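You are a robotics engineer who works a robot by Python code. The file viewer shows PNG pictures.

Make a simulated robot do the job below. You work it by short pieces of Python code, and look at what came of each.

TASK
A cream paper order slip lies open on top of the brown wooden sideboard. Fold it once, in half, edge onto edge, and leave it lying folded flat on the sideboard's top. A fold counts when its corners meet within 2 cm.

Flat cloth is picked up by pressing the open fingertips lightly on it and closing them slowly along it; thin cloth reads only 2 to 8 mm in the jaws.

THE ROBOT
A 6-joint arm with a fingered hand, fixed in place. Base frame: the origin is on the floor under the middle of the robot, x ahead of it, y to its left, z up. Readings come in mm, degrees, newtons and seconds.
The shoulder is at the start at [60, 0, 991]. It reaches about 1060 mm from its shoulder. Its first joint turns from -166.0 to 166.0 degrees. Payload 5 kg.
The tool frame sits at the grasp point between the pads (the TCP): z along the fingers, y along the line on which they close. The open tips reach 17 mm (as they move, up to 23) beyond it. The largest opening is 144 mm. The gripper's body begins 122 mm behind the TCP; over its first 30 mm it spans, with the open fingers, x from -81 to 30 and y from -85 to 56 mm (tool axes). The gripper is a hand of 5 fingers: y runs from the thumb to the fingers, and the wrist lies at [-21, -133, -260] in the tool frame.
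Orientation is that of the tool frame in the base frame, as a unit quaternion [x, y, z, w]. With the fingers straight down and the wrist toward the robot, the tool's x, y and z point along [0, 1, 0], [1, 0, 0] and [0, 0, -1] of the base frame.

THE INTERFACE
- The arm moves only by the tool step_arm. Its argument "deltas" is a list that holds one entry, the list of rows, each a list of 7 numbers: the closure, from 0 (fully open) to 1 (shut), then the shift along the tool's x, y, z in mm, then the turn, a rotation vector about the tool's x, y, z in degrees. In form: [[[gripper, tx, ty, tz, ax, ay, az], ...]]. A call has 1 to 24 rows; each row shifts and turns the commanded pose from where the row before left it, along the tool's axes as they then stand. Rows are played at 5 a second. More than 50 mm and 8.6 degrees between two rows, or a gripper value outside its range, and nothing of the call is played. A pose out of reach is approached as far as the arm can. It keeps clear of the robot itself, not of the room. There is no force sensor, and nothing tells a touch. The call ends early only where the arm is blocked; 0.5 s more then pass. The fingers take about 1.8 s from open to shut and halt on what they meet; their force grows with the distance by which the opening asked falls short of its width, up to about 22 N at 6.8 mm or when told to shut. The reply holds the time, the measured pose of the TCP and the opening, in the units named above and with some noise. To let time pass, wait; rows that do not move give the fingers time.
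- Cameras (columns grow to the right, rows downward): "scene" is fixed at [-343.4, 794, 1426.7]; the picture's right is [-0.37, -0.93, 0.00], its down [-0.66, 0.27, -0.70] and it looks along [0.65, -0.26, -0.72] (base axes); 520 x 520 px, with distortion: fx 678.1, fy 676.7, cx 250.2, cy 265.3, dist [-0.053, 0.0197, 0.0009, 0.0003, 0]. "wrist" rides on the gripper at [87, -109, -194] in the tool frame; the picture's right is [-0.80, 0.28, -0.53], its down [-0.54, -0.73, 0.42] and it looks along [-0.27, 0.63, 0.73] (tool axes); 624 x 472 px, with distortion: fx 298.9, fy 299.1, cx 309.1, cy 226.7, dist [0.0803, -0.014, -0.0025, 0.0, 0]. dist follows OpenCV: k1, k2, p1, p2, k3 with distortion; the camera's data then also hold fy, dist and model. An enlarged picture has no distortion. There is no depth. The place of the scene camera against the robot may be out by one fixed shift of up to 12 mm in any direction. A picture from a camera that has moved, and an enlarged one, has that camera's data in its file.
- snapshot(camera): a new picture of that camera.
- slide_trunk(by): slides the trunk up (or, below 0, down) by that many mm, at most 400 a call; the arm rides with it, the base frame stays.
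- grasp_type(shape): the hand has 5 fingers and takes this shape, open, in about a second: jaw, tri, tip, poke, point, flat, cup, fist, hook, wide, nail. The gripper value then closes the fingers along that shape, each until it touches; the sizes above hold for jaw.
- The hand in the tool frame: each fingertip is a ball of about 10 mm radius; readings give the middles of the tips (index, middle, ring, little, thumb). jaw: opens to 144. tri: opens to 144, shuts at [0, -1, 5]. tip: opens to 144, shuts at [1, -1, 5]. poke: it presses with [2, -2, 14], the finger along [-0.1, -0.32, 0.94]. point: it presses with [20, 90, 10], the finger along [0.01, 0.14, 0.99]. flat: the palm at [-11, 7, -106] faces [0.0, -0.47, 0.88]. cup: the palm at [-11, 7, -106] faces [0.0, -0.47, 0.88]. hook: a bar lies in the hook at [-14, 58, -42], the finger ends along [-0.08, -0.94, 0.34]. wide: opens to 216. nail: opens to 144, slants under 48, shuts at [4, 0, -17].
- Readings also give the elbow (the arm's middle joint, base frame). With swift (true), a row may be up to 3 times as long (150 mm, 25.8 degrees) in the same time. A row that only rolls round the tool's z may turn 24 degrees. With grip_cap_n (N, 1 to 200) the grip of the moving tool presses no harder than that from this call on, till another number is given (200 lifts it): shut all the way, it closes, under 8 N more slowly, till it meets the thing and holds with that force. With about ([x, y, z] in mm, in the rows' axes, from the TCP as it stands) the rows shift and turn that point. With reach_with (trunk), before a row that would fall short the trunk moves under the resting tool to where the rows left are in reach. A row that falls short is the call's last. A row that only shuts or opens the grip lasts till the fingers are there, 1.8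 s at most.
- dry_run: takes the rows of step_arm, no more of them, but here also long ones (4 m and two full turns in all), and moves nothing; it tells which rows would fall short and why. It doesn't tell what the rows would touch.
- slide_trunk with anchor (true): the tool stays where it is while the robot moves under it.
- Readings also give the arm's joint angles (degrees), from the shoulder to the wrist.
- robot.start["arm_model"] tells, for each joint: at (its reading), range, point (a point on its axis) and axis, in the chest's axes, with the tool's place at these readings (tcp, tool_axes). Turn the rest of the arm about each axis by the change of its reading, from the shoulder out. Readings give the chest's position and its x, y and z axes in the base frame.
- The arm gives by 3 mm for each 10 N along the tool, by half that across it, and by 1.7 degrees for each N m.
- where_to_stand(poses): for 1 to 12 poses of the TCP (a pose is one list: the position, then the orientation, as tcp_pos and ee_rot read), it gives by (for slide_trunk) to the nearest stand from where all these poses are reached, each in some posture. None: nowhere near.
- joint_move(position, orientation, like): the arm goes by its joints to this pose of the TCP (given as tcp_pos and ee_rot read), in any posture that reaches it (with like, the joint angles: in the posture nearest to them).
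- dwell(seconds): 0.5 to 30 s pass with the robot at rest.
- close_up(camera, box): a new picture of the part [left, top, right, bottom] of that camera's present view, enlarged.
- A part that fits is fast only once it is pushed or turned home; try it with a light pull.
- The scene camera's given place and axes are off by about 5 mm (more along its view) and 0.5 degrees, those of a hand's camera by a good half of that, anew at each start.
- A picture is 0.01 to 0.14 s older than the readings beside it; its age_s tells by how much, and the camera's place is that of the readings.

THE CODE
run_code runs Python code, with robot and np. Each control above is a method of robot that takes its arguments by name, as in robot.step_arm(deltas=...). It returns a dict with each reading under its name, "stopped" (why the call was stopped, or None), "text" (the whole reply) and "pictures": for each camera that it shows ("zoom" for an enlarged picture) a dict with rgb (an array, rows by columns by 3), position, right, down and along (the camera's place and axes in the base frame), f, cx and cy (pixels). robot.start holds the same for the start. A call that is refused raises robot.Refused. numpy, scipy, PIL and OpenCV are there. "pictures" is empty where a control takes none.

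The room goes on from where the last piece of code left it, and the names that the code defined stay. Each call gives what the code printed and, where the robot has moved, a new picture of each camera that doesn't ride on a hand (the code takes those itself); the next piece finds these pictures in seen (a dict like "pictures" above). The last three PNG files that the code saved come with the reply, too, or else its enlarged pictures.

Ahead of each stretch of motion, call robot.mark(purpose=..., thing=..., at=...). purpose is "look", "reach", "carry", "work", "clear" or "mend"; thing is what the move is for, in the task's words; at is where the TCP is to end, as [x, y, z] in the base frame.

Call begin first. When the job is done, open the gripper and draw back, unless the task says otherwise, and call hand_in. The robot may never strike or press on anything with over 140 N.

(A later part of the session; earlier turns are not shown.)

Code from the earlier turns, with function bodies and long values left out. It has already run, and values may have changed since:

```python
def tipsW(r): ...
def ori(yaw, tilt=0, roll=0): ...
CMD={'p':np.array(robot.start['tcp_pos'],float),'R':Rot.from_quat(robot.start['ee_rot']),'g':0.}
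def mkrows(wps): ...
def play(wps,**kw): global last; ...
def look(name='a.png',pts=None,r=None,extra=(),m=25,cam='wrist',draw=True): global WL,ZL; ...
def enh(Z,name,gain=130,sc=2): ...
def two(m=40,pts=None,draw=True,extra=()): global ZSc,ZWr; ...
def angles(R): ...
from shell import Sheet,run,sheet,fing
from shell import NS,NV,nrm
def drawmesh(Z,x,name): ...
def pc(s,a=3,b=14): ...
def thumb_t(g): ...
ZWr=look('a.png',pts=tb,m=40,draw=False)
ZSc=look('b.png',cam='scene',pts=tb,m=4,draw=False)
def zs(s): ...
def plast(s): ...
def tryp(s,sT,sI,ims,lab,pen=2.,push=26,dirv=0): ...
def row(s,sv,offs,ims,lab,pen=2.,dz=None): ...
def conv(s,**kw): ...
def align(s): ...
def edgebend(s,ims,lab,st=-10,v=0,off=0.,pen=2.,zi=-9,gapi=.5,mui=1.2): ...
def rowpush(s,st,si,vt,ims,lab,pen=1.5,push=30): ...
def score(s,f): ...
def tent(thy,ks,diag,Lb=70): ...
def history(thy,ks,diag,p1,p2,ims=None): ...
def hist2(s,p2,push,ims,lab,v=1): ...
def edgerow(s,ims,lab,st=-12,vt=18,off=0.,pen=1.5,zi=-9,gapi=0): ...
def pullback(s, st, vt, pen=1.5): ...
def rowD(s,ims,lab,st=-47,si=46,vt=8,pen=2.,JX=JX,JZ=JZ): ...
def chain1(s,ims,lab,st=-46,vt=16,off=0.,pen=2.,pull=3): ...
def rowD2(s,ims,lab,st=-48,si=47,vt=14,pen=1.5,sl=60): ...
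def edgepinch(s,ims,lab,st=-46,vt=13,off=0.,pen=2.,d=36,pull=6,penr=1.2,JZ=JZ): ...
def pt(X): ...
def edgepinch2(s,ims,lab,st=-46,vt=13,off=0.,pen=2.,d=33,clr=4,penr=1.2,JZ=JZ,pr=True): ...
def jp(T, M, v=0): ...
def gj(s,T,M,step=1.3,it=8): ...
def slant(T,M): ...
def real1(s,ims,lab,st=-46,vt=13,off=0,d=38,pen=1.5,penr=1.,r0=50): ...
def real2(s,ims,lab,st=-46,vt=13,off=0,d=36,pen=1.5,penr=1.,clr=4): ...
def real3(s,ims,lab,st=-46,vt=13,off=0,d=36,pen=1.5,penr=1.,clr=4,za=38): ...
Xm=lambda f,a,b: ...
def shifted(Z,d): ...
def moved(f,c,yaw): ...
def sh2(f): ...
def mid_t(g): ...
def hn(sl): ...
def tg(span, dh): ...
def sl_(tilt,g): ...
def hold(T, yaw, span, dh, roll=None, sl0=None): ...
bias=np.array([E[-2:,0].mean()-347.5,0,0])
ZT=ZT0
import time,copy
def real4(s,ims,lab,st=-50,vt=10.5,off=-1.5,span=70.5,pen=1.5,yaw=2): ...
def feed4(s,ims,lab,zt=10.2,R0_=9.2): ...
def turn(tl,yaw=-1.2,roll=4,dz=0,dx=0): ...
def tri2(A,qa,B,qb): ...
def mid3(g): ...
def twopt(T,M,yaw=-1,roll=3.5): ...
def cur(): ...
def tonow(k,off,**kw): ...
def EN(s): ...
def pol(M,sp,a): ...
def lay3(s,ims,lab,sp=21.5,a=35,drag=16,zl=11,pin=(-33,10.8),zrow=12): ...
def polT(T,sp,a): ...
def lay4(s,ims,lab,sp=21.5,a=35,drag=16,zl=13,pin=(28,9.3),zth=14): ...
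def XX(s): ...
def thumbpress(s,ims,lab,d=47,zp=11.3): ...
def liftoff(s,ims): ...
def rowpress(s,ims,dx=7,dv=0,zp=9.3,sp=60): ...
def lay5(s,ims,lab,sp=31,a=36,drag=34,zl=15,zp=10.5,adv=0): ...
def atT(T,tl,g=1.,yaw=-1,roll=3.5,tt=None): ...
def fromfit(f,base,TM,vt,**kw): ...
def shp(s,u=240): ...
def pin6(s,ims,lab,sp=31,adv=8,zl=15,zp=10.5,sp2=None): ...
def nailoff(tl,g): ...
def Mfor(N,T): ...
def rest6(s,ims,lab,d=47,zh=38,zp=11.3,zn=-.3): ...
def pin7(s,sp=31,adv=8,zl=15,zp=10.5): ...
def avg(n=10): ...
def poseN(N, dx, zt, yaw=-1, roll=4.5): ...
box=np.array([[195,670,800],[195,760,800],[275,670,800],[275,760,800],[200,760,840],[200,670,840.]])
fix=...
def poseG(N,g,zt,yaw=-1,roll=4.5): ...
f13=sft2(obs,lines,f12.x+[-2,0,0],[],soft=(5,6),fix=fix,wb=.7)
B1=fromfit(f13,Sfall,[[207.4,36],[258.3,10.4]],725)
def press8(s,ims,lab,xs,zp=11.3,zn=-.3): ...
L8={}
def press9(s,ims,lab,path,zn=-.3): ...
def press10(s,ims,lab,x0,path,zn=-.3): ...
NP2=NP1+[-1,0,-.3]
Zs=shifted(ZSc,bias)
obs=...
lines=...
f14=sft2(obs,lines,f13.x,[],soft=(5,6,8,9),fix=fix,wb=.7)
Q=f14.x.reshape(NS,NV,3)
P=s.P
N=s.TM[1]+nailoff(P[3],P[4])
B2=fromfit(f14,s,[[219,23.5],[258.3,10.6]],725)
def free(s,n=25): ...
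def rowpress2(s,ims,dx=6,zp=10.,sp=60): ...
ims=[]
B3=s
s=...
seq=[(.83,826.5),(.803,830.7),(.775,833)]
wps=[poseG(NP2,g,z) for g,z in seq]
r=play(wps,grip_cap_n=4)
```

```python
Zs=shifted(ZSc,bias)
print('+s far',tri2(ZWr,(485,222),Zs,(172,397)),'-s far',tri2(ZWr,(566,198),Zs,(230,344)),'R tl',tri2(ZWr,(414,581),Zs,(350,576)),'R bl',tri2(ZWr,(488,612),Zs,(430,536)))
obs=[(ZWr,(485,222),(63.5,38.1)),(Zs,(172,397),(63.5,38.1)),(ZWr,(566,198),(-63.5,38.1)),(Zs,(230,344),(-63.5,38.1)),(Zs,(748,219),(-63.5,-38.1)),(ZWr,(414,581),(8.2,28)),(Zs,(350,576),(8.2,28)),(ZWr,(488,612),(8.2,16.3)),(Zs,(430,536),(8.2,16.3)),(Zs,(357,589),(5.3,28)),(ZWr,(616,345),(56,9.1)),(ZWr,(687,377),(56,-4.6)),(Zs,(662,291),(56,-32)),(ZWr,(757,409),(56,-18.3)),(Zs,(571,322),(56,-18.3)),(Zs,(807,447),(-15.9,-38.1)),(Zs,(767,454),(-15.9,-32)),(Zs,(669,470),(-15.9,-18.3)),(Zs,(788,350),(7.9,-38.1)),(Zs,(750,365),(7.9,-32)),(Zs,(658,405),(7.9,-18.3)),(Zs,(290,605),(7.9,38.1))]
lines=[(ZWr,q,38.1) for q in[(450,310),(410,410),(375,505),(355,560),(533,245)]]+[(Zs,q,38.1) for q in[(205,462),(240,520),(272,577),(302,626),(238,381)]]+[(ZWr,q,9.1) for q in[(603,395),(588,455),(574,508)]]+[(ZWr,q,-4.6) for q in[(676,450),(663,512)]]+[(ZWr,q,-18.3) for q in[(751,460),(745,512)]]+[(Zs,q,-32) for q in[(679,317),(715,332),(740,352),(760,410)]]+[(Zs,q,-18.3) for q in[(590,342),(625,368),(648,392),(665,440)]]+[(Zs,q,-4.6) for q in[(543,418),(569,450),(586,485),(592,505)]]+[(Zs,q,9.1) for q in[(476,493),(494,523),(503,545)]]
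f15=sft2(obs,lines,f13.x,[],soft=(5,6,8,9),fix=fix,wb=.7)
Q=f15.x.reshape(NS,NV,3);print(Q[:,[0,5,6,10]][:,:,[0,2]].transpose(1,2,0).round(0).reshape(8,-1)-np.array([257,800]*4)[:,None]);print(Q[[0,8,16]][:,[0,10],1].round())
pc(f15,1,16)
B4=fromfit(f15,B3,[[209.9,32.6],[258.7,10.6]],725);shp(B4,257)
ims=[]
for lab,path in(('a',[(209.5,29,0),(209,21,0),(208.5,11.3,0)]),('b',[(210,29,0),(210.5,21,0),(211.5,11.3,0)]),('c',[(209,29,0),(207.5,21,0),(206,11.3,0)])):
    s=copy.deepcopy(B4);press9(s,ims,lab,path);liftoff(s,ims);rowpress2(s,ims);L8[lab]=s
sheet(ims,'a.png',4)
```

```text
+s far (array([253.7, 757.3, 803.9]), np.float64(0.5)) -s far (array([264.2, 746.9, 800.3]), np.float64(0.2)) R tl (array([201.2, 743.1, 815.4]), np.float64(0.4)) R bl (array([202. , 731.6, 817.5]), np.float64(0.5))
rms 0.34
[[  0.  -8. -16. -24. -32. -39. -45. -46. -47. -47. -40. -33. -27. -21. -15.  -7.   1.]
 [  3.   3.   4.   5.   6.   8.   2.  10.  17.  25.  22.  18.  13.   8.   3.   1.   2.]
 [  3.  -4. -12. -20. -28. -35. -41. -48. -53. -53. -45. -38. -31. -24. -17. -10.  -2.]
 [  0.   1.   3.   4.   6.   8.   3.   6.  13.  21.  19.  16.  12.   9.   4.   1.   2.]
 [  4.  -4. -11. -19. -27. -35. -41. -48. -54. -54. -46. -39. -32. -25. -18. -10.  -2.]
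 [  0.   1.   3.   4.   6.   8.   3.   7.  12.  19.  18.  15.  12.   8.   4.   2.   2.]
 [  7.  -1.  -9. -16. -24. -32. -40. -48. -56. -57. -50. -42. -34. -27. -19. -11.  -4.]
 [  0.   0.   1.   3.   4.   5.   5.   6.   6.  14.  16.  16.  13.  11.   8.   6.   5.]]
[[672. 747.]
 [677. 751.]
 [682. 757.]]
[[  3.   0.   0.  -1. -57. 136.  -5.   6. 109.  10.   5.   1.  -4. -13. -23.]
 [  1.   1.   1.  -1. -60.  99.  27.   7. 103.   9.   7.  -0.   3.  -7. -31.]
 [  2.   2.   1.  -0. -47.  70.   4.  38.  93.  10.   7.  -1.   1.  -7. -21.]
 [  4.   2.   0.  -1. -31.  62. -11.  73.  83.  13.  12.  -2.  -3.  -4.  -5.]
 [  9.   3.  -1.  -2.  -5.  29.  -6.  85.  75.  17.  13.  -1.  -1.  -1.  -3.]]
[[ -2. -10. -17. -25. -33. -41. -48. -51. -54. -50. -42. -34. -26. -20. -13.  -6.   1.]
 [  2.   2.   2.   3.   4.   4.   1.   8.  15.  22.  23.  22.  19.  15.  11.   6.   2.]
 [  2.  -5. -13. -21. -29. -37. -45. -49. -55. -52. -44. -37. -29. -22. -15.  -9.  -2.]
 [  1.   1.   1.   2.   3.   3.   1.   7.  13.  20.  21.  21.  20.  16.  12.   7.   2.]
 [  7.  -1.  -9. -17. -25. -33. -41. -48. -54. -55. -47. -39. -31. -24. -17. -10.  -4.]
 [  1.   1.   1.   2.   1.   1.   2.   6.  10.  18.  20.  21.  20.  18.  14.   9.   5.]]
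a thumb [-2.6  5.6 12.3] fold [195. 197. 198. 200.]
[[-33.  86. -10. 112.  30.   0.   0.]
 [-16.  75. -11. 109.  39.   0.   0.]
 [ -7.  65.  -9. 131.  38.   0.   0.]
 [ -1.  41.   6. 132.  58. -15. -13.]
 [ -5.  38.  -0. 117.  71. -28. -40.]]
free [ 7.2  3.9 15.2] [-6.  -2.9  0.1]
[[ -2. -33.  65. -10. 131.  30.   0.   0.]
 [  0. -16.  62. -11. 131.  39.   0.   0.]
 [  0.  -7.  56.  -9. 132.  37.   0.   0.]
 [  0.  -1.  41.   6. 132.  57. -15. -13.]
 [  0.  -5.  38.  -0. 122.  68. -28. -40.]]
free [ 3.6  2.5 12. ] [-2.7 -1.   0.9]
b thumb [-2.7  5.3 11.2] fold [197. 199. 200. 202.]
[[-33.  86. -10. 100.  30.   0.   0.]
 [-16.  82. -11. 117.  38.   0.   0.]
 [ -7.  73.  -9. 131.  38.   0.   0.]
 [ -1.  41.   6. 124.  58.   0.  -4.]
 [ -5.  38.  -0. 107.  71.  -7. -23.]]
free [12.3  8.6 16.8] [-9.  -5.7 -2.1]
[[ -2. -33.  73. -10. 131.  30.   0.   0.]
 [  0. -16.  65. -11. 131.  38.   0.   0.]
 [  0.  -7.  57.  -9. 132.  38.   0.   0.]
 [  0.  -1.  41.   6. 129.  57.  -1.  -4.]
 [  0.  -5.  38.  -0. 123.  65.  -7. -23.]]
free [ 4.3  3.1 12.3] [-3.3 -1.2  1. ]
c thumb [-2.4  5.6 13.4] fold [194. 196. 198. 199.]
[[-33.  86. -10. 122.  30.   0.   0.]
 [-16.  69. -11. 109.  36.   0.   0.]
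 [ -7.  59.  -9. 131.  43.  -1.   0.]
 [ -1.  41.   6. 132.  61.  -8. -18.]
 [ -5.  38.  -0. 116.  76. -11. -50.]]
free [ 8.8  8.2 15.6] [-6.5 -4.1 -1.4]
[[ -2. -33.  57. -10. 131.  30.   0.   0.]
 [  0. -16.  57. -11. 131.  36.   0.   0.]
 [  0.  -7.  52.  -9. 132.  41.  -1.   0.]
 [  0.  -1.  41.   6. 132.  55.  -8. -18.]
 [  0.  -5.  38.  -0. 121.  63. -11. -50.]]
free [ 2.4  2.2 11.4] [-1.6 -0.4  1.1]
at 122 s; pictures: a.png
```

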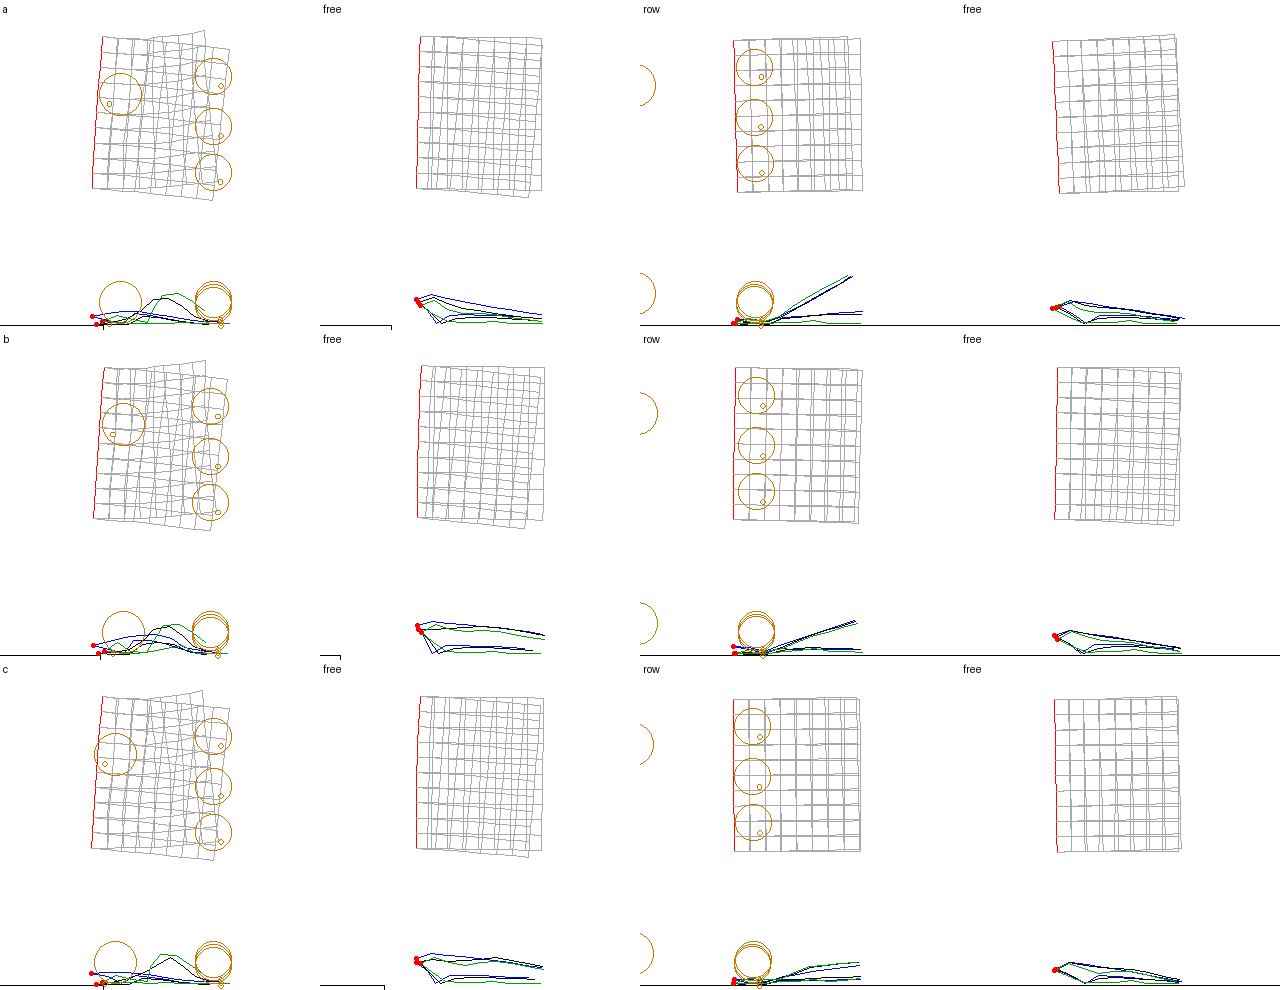

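```python
seq=[(.775,830.8),(.797,825.5),(.819,819),(.841,813),(.841,810),(.841,810)]
wps=[poseG(NP2+[0,0,-.3],g,z) for g,z in seq]
for p,R,g in wps:print(p.round(1),angles(R),round(g,3),(p+R.apply(thumb_t(g))).round(1))
d=robot.dry_run(deltas=[mkrows(wps)])['text'];print(d)
assert d.startswith('every row')
robot.mark(purpose='work',thing='cream paper order slip',at=[float(x) for x in wps[-1][0]])
r=play(wps,grip_cap_n=4);print(tipsW(r).round(1),r['fingertips'],82-72*CMD['g'],thumb_t(CMD['g']))
two(m=20,pts=box,draw=False);enh(ZWr,'a.png',170);enh(ZSc,'b.png',170)
```

```text
[234.8 721.3 824.7] [-1.  21.6  4.5] 0.775 [207.7 722.1 830.8]
[234.2 721.3 822.3] [-1.  16.6  4.5] 0.797 [208.1 722.1 825.5]
[233.1 721.3 819.2] [-1.   9.8  4.5] 0.819 [208.4 722.1 819. ]
[232.4 721.3 816.3] [-1.   3.1  4.5] 0.841 [209.5 722.1 813. ]
[231.3 721.3 814.7] [-1.  -0.5  4.5] 0.841 [208.6 722.1 810. ]
[231.3 721.3 814.7] [-1.  -0.5  4.5] 0.841 [208.6 722.1 810. ]
every row is in reach
fingertips at the last pose, as now bent (base frame): [[258.0, 732.0, 810.0], [258.0, 708.0, 809.0], [258.0, 684.0, 812.0], [261.0, 661.0, 827.0], [205.0, 724.0, 810.0]]
t 123.6 tcp [231.1, 723.3, 817.3] err [-0.2  2.   2.6] [0.1 0.2 0.1] gap 28.3 g 0.841 stopped None
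   index [8.5, 24.2, 4.8] thumb [-0.4, -19.8, 3.1] | world [255.5 731.7 813.4] [211.3 723.5 814. ]
[[255.5 731.7 813.4]
 [253.8 708.3 811.5]
 [250.8 684.2 814.4]
 [251.2 660.9 830. ]
 [211.3 723.5 814. ]] [[8.5, 24.2, 4.8], [-15.0, 22.9, 4.8], [-38.8, 20.4, -0.1], [-60.8, 21.4, -17.6], [-0.4, -19.8, 3.1]] 21.448 [  0.  -22.7   4.5]
at 124 s; pictures: scene, a.png, b.png
```

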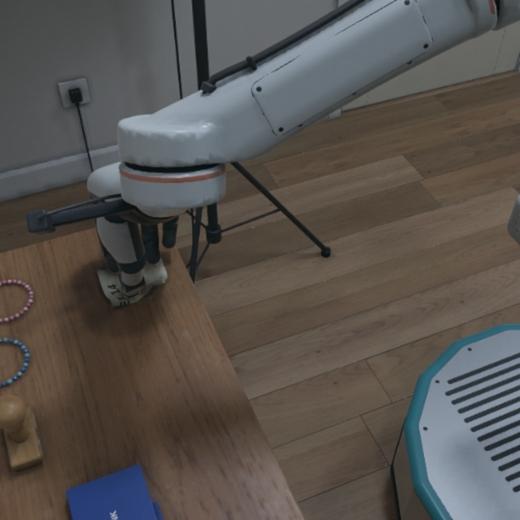

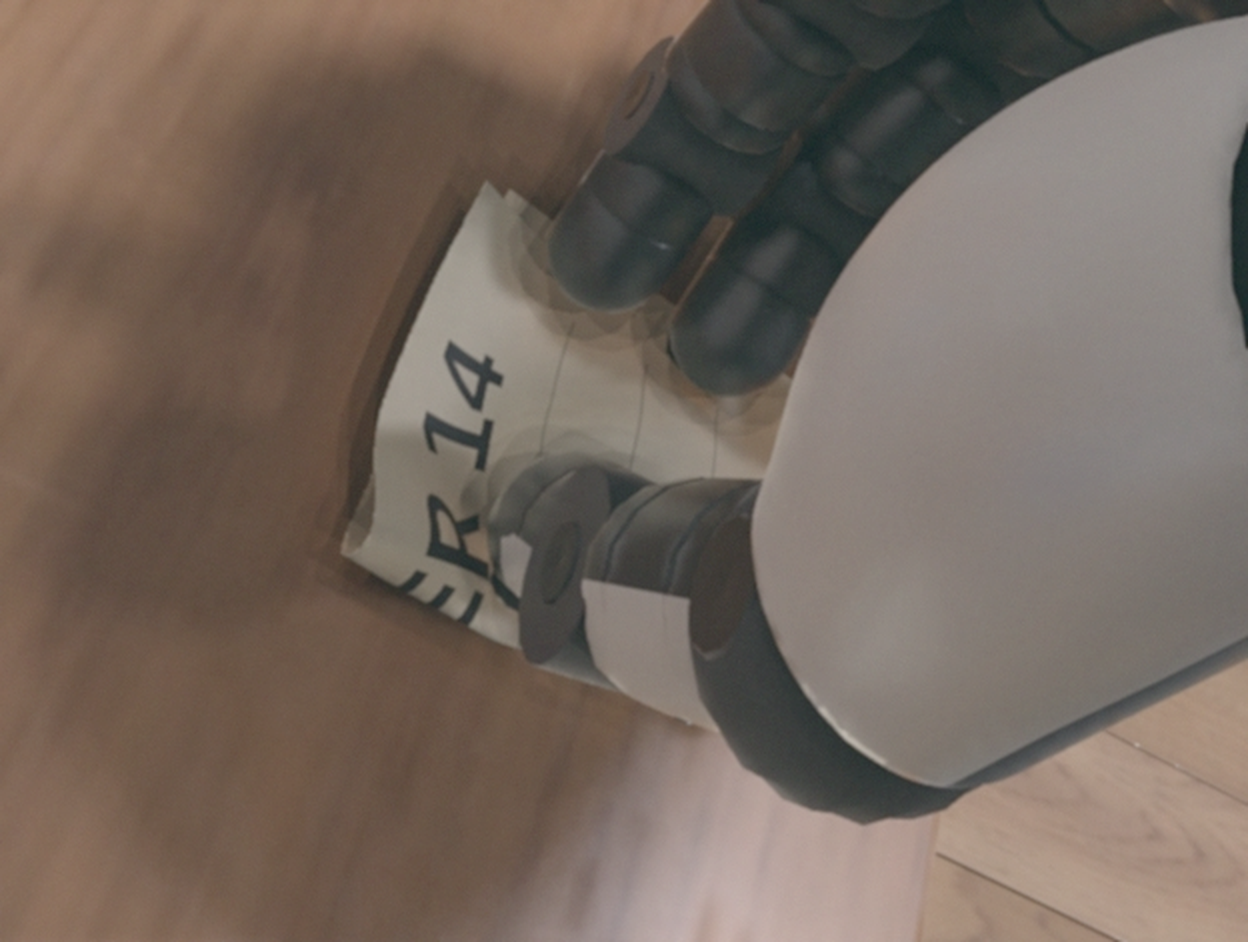

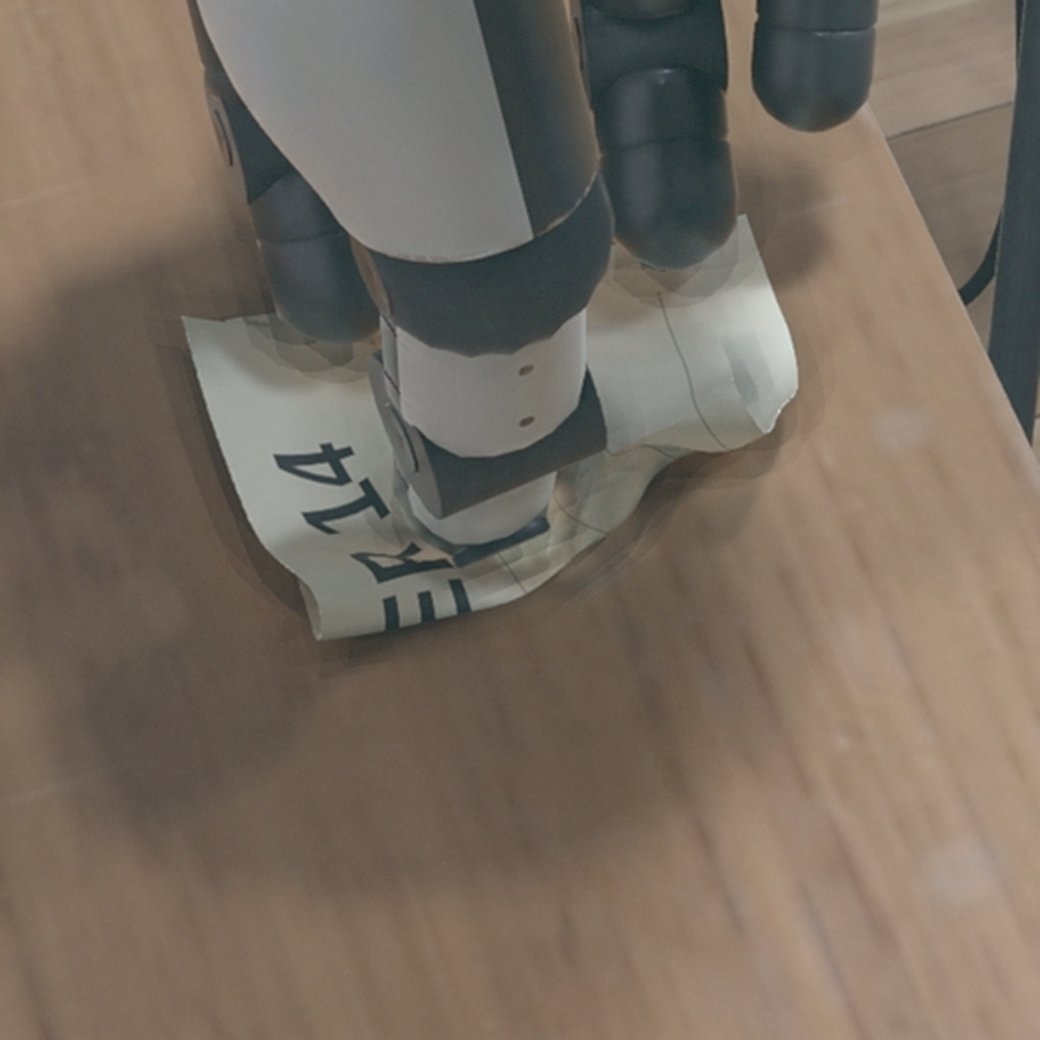

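```python
Zs=shifted(ZSc,bias);ZW1,ZS1=ZWr,Zs
print('+s far',tri2(ZWr,(486,181),Zs,(183,316)),'-s far',tri2(ZWr,(510,189),Zs,(226,319)),'fold far',tri2(ZWr,(342,552),Zs,(319,639)),'R tl',tri2(ZWr,(427,553),Zs,(378,583)))
Z1=look('a.png',cam='scene',pts=np.array([[198,670,800],[255,670,800],[198,725,815],[255,720,805.]]),m=3,draw=False);enh(Z1,'a.png',120)
Z2=look('b.png',cam='wrist',pts=np.array([[195,755,800],[265,755,800],[195,715,815],[255,700,805.]]),m=3,draw=False);enh(Z2,'b.png',120)
Z3=look('c.png',cam='scene',pts=np.array([[195,710,800],[245,710,800],[195,755,815],[245,755,805.]]),m=3,draw=False);enh(Z3,'c.png',110)
```

```text
+s far (array([255.9, 753.5, 815.9]), np.float64(1.9)) -s far (array([264.6, 747.1, 804.3]), np.float64(1.6)) fold far (array([200.5, 749.7, 805.2]), np.float64(1.7)) R tl (array([204.1, 739.9, 808.7]), np.float64(1.4))
at 124 s; pictures: a.png, b.png, c.png
```

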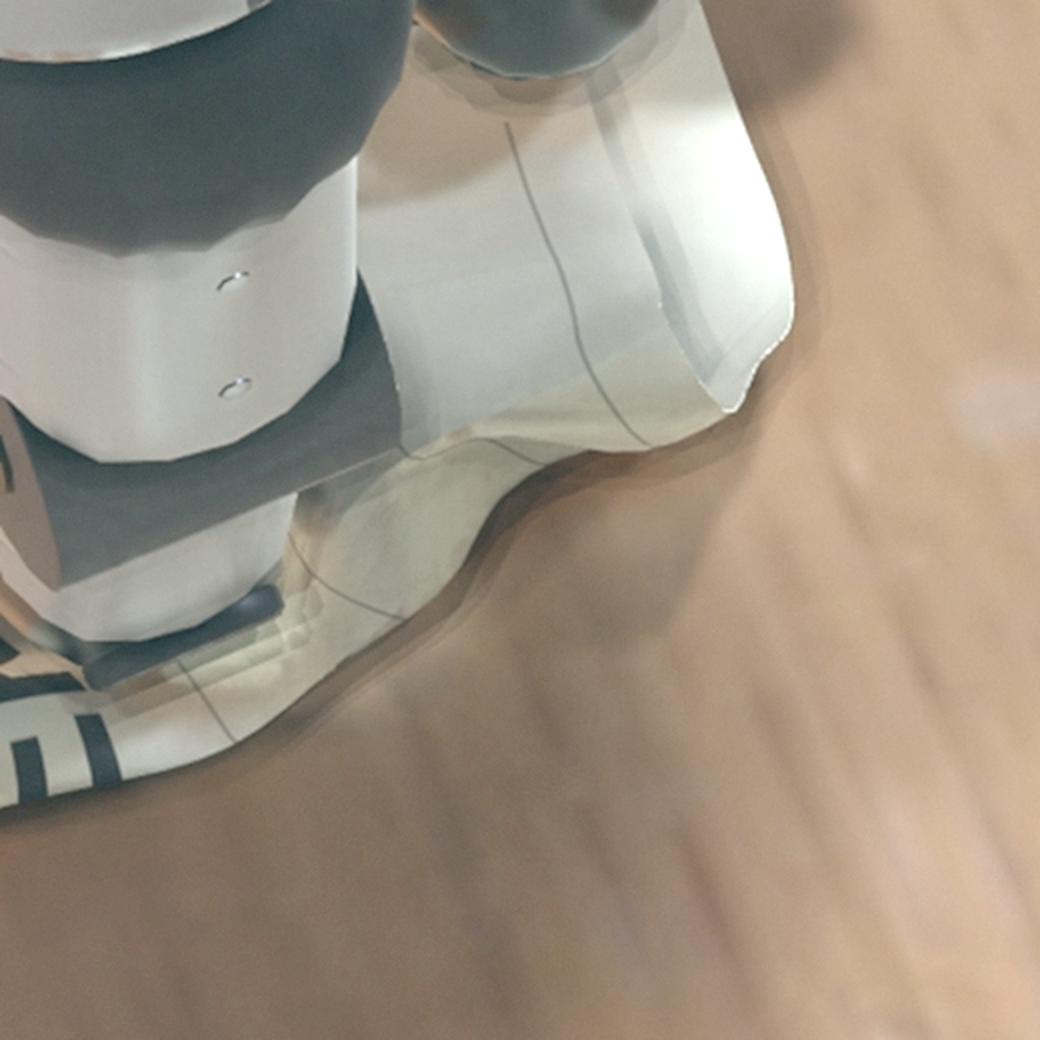

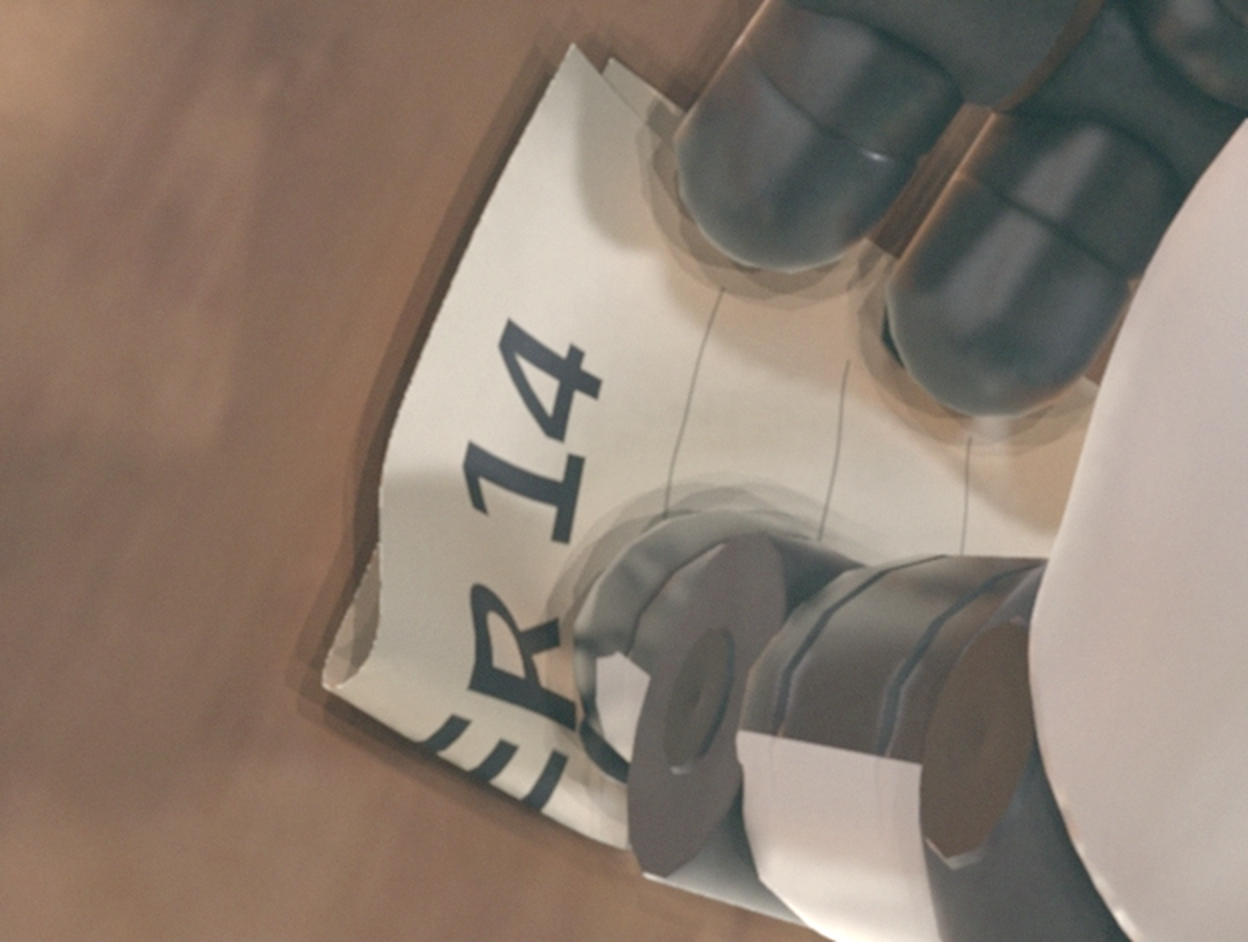

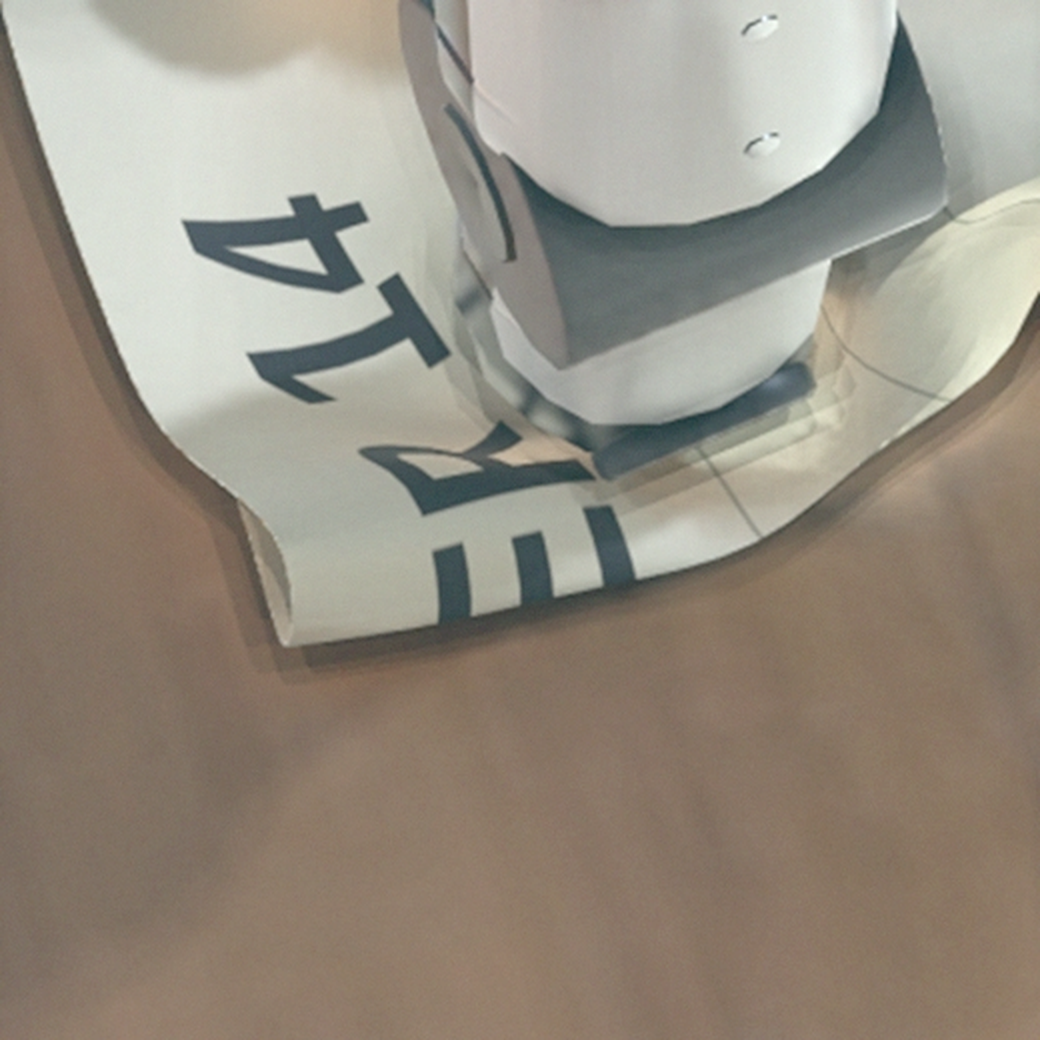

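```python
p0,R0c,g0=CMD['p'].copy(),CMD['R'],CMD['g']
wps=[(p0+[dx,0,dz],ori(-1,tl,4.5),g) for dx,dz,tl,g in((0,3,-.5,g0),(0,6,-.5,g0),(-1,11,-.5,g0),(-2,19,0,g0),(-3,30,1,g0-.03),(-4,42,2,g0-.08),(-5,52,3,g0-.13),(-5,57,3,g0-.16))]
robot.mark(purpose='clear',thing='cream paper order slip',at=[float(x) for x in wps[-1][0]])
r=play(wps,grip_cap_n=4)
box=np.array([[190,670,800],[190,760,800],[275,670,800],[275,760,800],[200,760,835],[200,670,835.],[265,760,840],[265,670,840]])
two(m=12,pts=box,draw=False);enh(ZWr,'a.png',150);enh(ZSc,'b.png',150)
```

```text
t 125.6 tcp [226.0, 722.3, 870.8] err [-0.3  1.  -0.9] [-0.   0.   0.2] gap 44.3 g 0.681 stopped None
   index [8.9, 32.6, 5.9] thumb [0.7, -34.5, 4.8] | world [258.5 731.  863.9] [191.3 724.1 867.9]
at 126 s; pictures: scene, a.png, b.png
```

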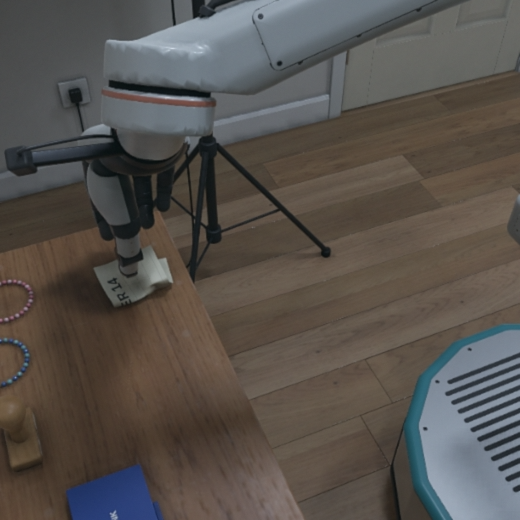

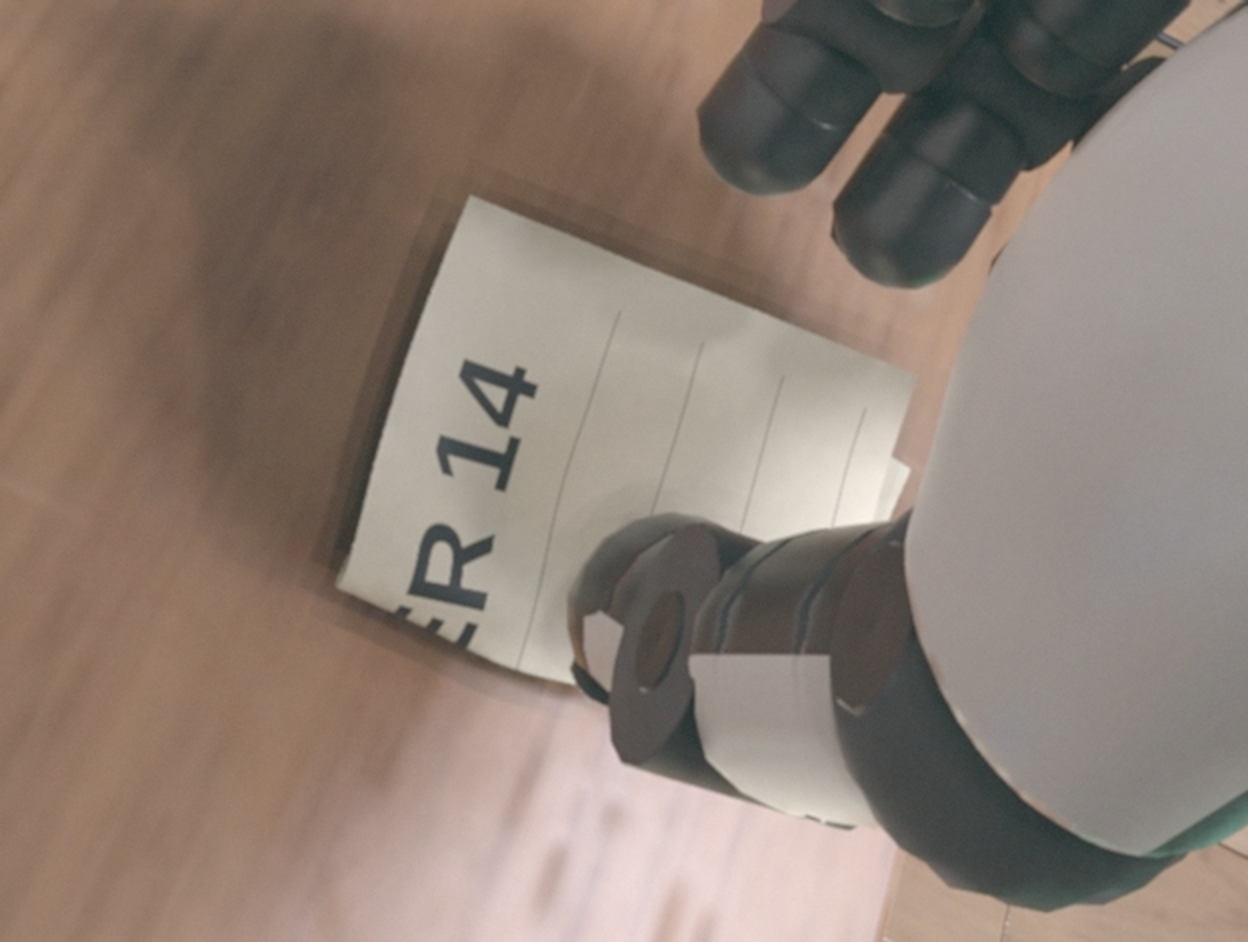

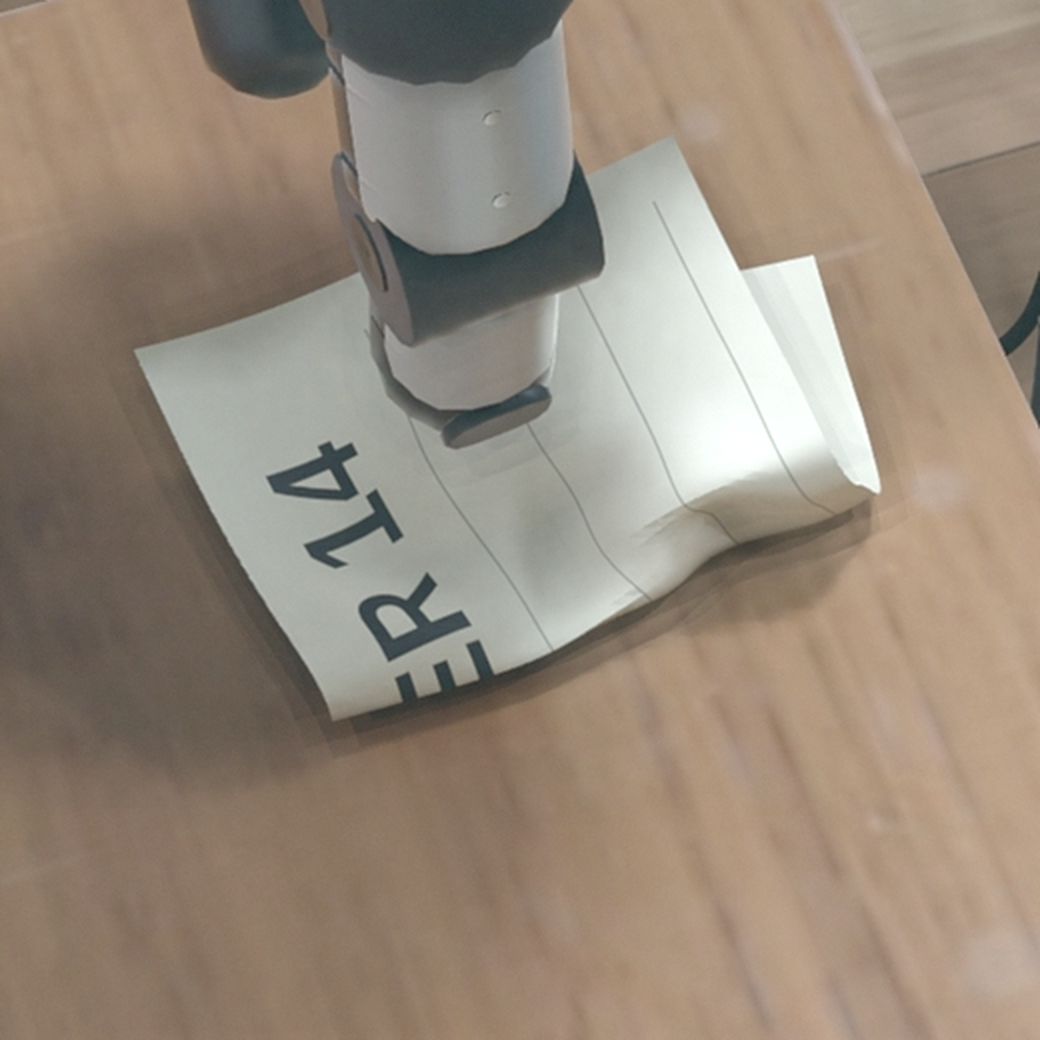

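```python
Zs=shifted(ZSc,bias)
print('+s far',tri2(ZWr,(471,194),Zs,(134,350)),'+s near',tri2(ZWr,(916,377),Zs,(671,136)),'-s near',tri2(ZWr,(909,467),Zs,(814,255)),'fold far',tri2(ZWr,(336,585),Zs,(333,720)),'fold v9',tri2(ZWr,(516,669),Zs,(552,651)))
obs=[(ZWr,(471,194),(63.5,38.1)),(Zs,(134,350),(63.5,38.1)),(ZWr,(916,377),(63.5,-38.1)),(Zs,(671,136),(63.5,-38.1)),(ZWr,(909,467),(-63.5,-38.1)),(Zs,(814,255),(-63.5,-38.1)),(ZWr,(336,586),(0,38.1)),(Zs,(333,721),(0,38.1)),(ZWr,(516,670),(0,9.1)),(Zs,(552,652),(0,9.1)),(Zs,(652,601),(0,-4.6)),
(ZWr,(409,592),(8.2,28)),(Zs,(386,659),(8.2,28)),(ZWr,(484,612),(8.2,16.3)),(Zs,(468,623),(8.2,16.3)),(ZWr,(619,311),(56,9.1)),(Zs,(365,329),(56,9.1)),(ZWr,(703,343),(56,-4.6)),(ZWr,(783,376),(56,-18.3)),(ZWr,(865,408),(56,-32)),(Zs,(654,201),(56,-32)),(Zs,(684,504),(7.9,-18.3)),(Zs,(879,492),(-15.9,-38.1))]
lines=[(ZWr,q,38.1) for q in[(430,295),(390,415),(360,520)]]+[(Zs,q,38.1) for q in[(175,440),(225,535),(275,615),(315,675)]]+[(ZWr,q,9.1) for q in[(595,395),(570,460),(548,550),(532,615)]]+[(ZWr,q,-4.6) for q in[(680,430),(655,510)]]+[(ZWr,q,-18.3) for q in[(765,450),(743,527)]]+[(ZWr,q,-32) for q in[(850,470),(835,523)]]+[(Zs,q,-32) for q in[(700,310),(750,405),(785,465),(805,497),(835,513)]]+[(Zs,q,-18.3) for q in[(580,290),(625,380),(658,445),(712,515),(735,542)]]+[(Zs,q,-4.6) for q in[(530,425),(570,490),(600,550),(630,585)]]+[(Zs,q,9.1) for q in[(412,420),(435,475),(490,555),(530,615)]]+[(Zs,q,-38.1) for q in[(742,270),(790,365),(830,450),(850,482),(845,345),(870,430)]]
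fix2=[((-60,v),[0,0,1],800.8,.3) for v in(30,0,-30)]+[((-16,-30),[0,0,1],801,.3)]
X0=L8['a'].x*0;s=copy.deepcopy(B4);press9(s,[],'a',[(209.5,29,0),(210,21,0),(211,11.3,0)]);Spress=copy.deepcopy(s);X0=s.x+[0,0,ZT]
f16=sft2(obs,lines,X0,[],soft=(5,6,8,9),fix=fix2,wb=.6)
Q=f16.x.reshape(NS,NV,3);print(Q[:,[0,3,5,7,10]][:,:,[0,2]].transpose(1,2,0).round(0).reshape(10,-1)-np.array([200,800]*5)[:,None]);print(Q[[0,8,16]][:,[0,10],1].round())
pc(f16,1,16);drawmesh(ZWr,f16.x,'a.png');drawmesh(Zs,f16.x,'b.png');ZW1,ZS1=ZWr,Zs
Z1=look('c.png',cam='scene',pts=np.array([[198,668,800],[240,668,800],[198,725,815],[235,720,815.]]),m=3,draw=False);enh(Z1,'c.png',170)
```

```text
+s far (array([252.3, 757. , 824.8]), np.float64(0.7)) +s near (array([258.2, 682.6, 830. ]), np.float64(0.6)) -s near (array([257.7, 666. , 801.3]), np.float64(0.8)) fold far (array([199.4, 747.3, 804.4]), np.float64(0.9)) fold v9 (array([199.6, 718.6, 804.9]), np.float64(0.8))
a thumb [-2.6  5.4 12. ] fold [196. 198. 199. 201.]
[[-33.  86. -10. 100.  30.   0.   0.]
 [-16.  82. -11. 117.  39.   0.   0.]
 [ -7.  73.  -9. 131.  38.   0.   0.]
 [ -1.  41.   6. 125.  58.  -1.  -9.]
 [ -5.  38.  -0. 109.  71. -10. -41.]]
rms 0.53
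[[57. 49. 41. 33. 25. 17.  9.  5.  2.  4. 12. 20. 28. 36. 44. 51. 59.]
 [ 3.  4.  5.  4.  3.  3.  6. 12. 19. 26. 28. 28. 26. 26. 26. 27. 29.]
 [58. 51. 43. 35. 27. 19. 11.  4.  0.  7. 12. 19. 27. 35. 43. 51. 58.]
 [ 0.  1.  2.  2.  1.  1.  1.  4. 11. 15. 20. 24. 24. 24. 23. 22. 23.]
 [60. 52. 44. 36. 28. 21. 13.  5. -1.  7. 14. 20. 26. 34. 42. 50. 58.]
 [ 0.  1.  1.  1.  1.  0.  0.  1.  7.  8. 12. 16. 20. 22. 22. 20. 22.]
 [62. 54. 46. 38. 30. 22. 14.  6. -1.  4. 12. 19. 26. 34. 41. 49. 56.]
 [ 1.  1.  1.  1.  1.  0.  0.  0.  4. 10.  9. 10. 14. 15. 17. 18. 21.]
 [64. 56. 48. 40. 32. 24. 16.  9.  1.  0.  7. 14. 22. 30. 37. 45. 52.]
 [ 1.  1.  1.  1.  1.  1.  0.  1.  2. 10. 13. 14. 15. 17. 19. 22. 25.]]
[[666. 742.]
 [676. 748.]
 [682. 757.]]
[[  0.  -9.   0.   1.  15.  34.   8.  36.  56.  17.  10.  -3.  -5.  -5.  -6.]
 [ -2.  -5.  -3.  -1.   1.  26.  22.  87.  -0.  20.   0.   7.   4.  -1. -15.]
 [ -1.  -3.  -2.  -1.  -2.  19.  17. 127.  34.  -0.  -9.  27.  -5.   6. -20.]
 [ -1.  -2.  -2.  -1.  -3.  13.   9. 101.  72. -12.  -4.  22.   2.  10.  -2.]
 [ -1.  -1.  -1.  -1.  -2.  10.   5.  79.  75.   1.   8.  -5.   2.  -4.   1.]]
at 126 s; pictures: a.png, b.png, c.png
```

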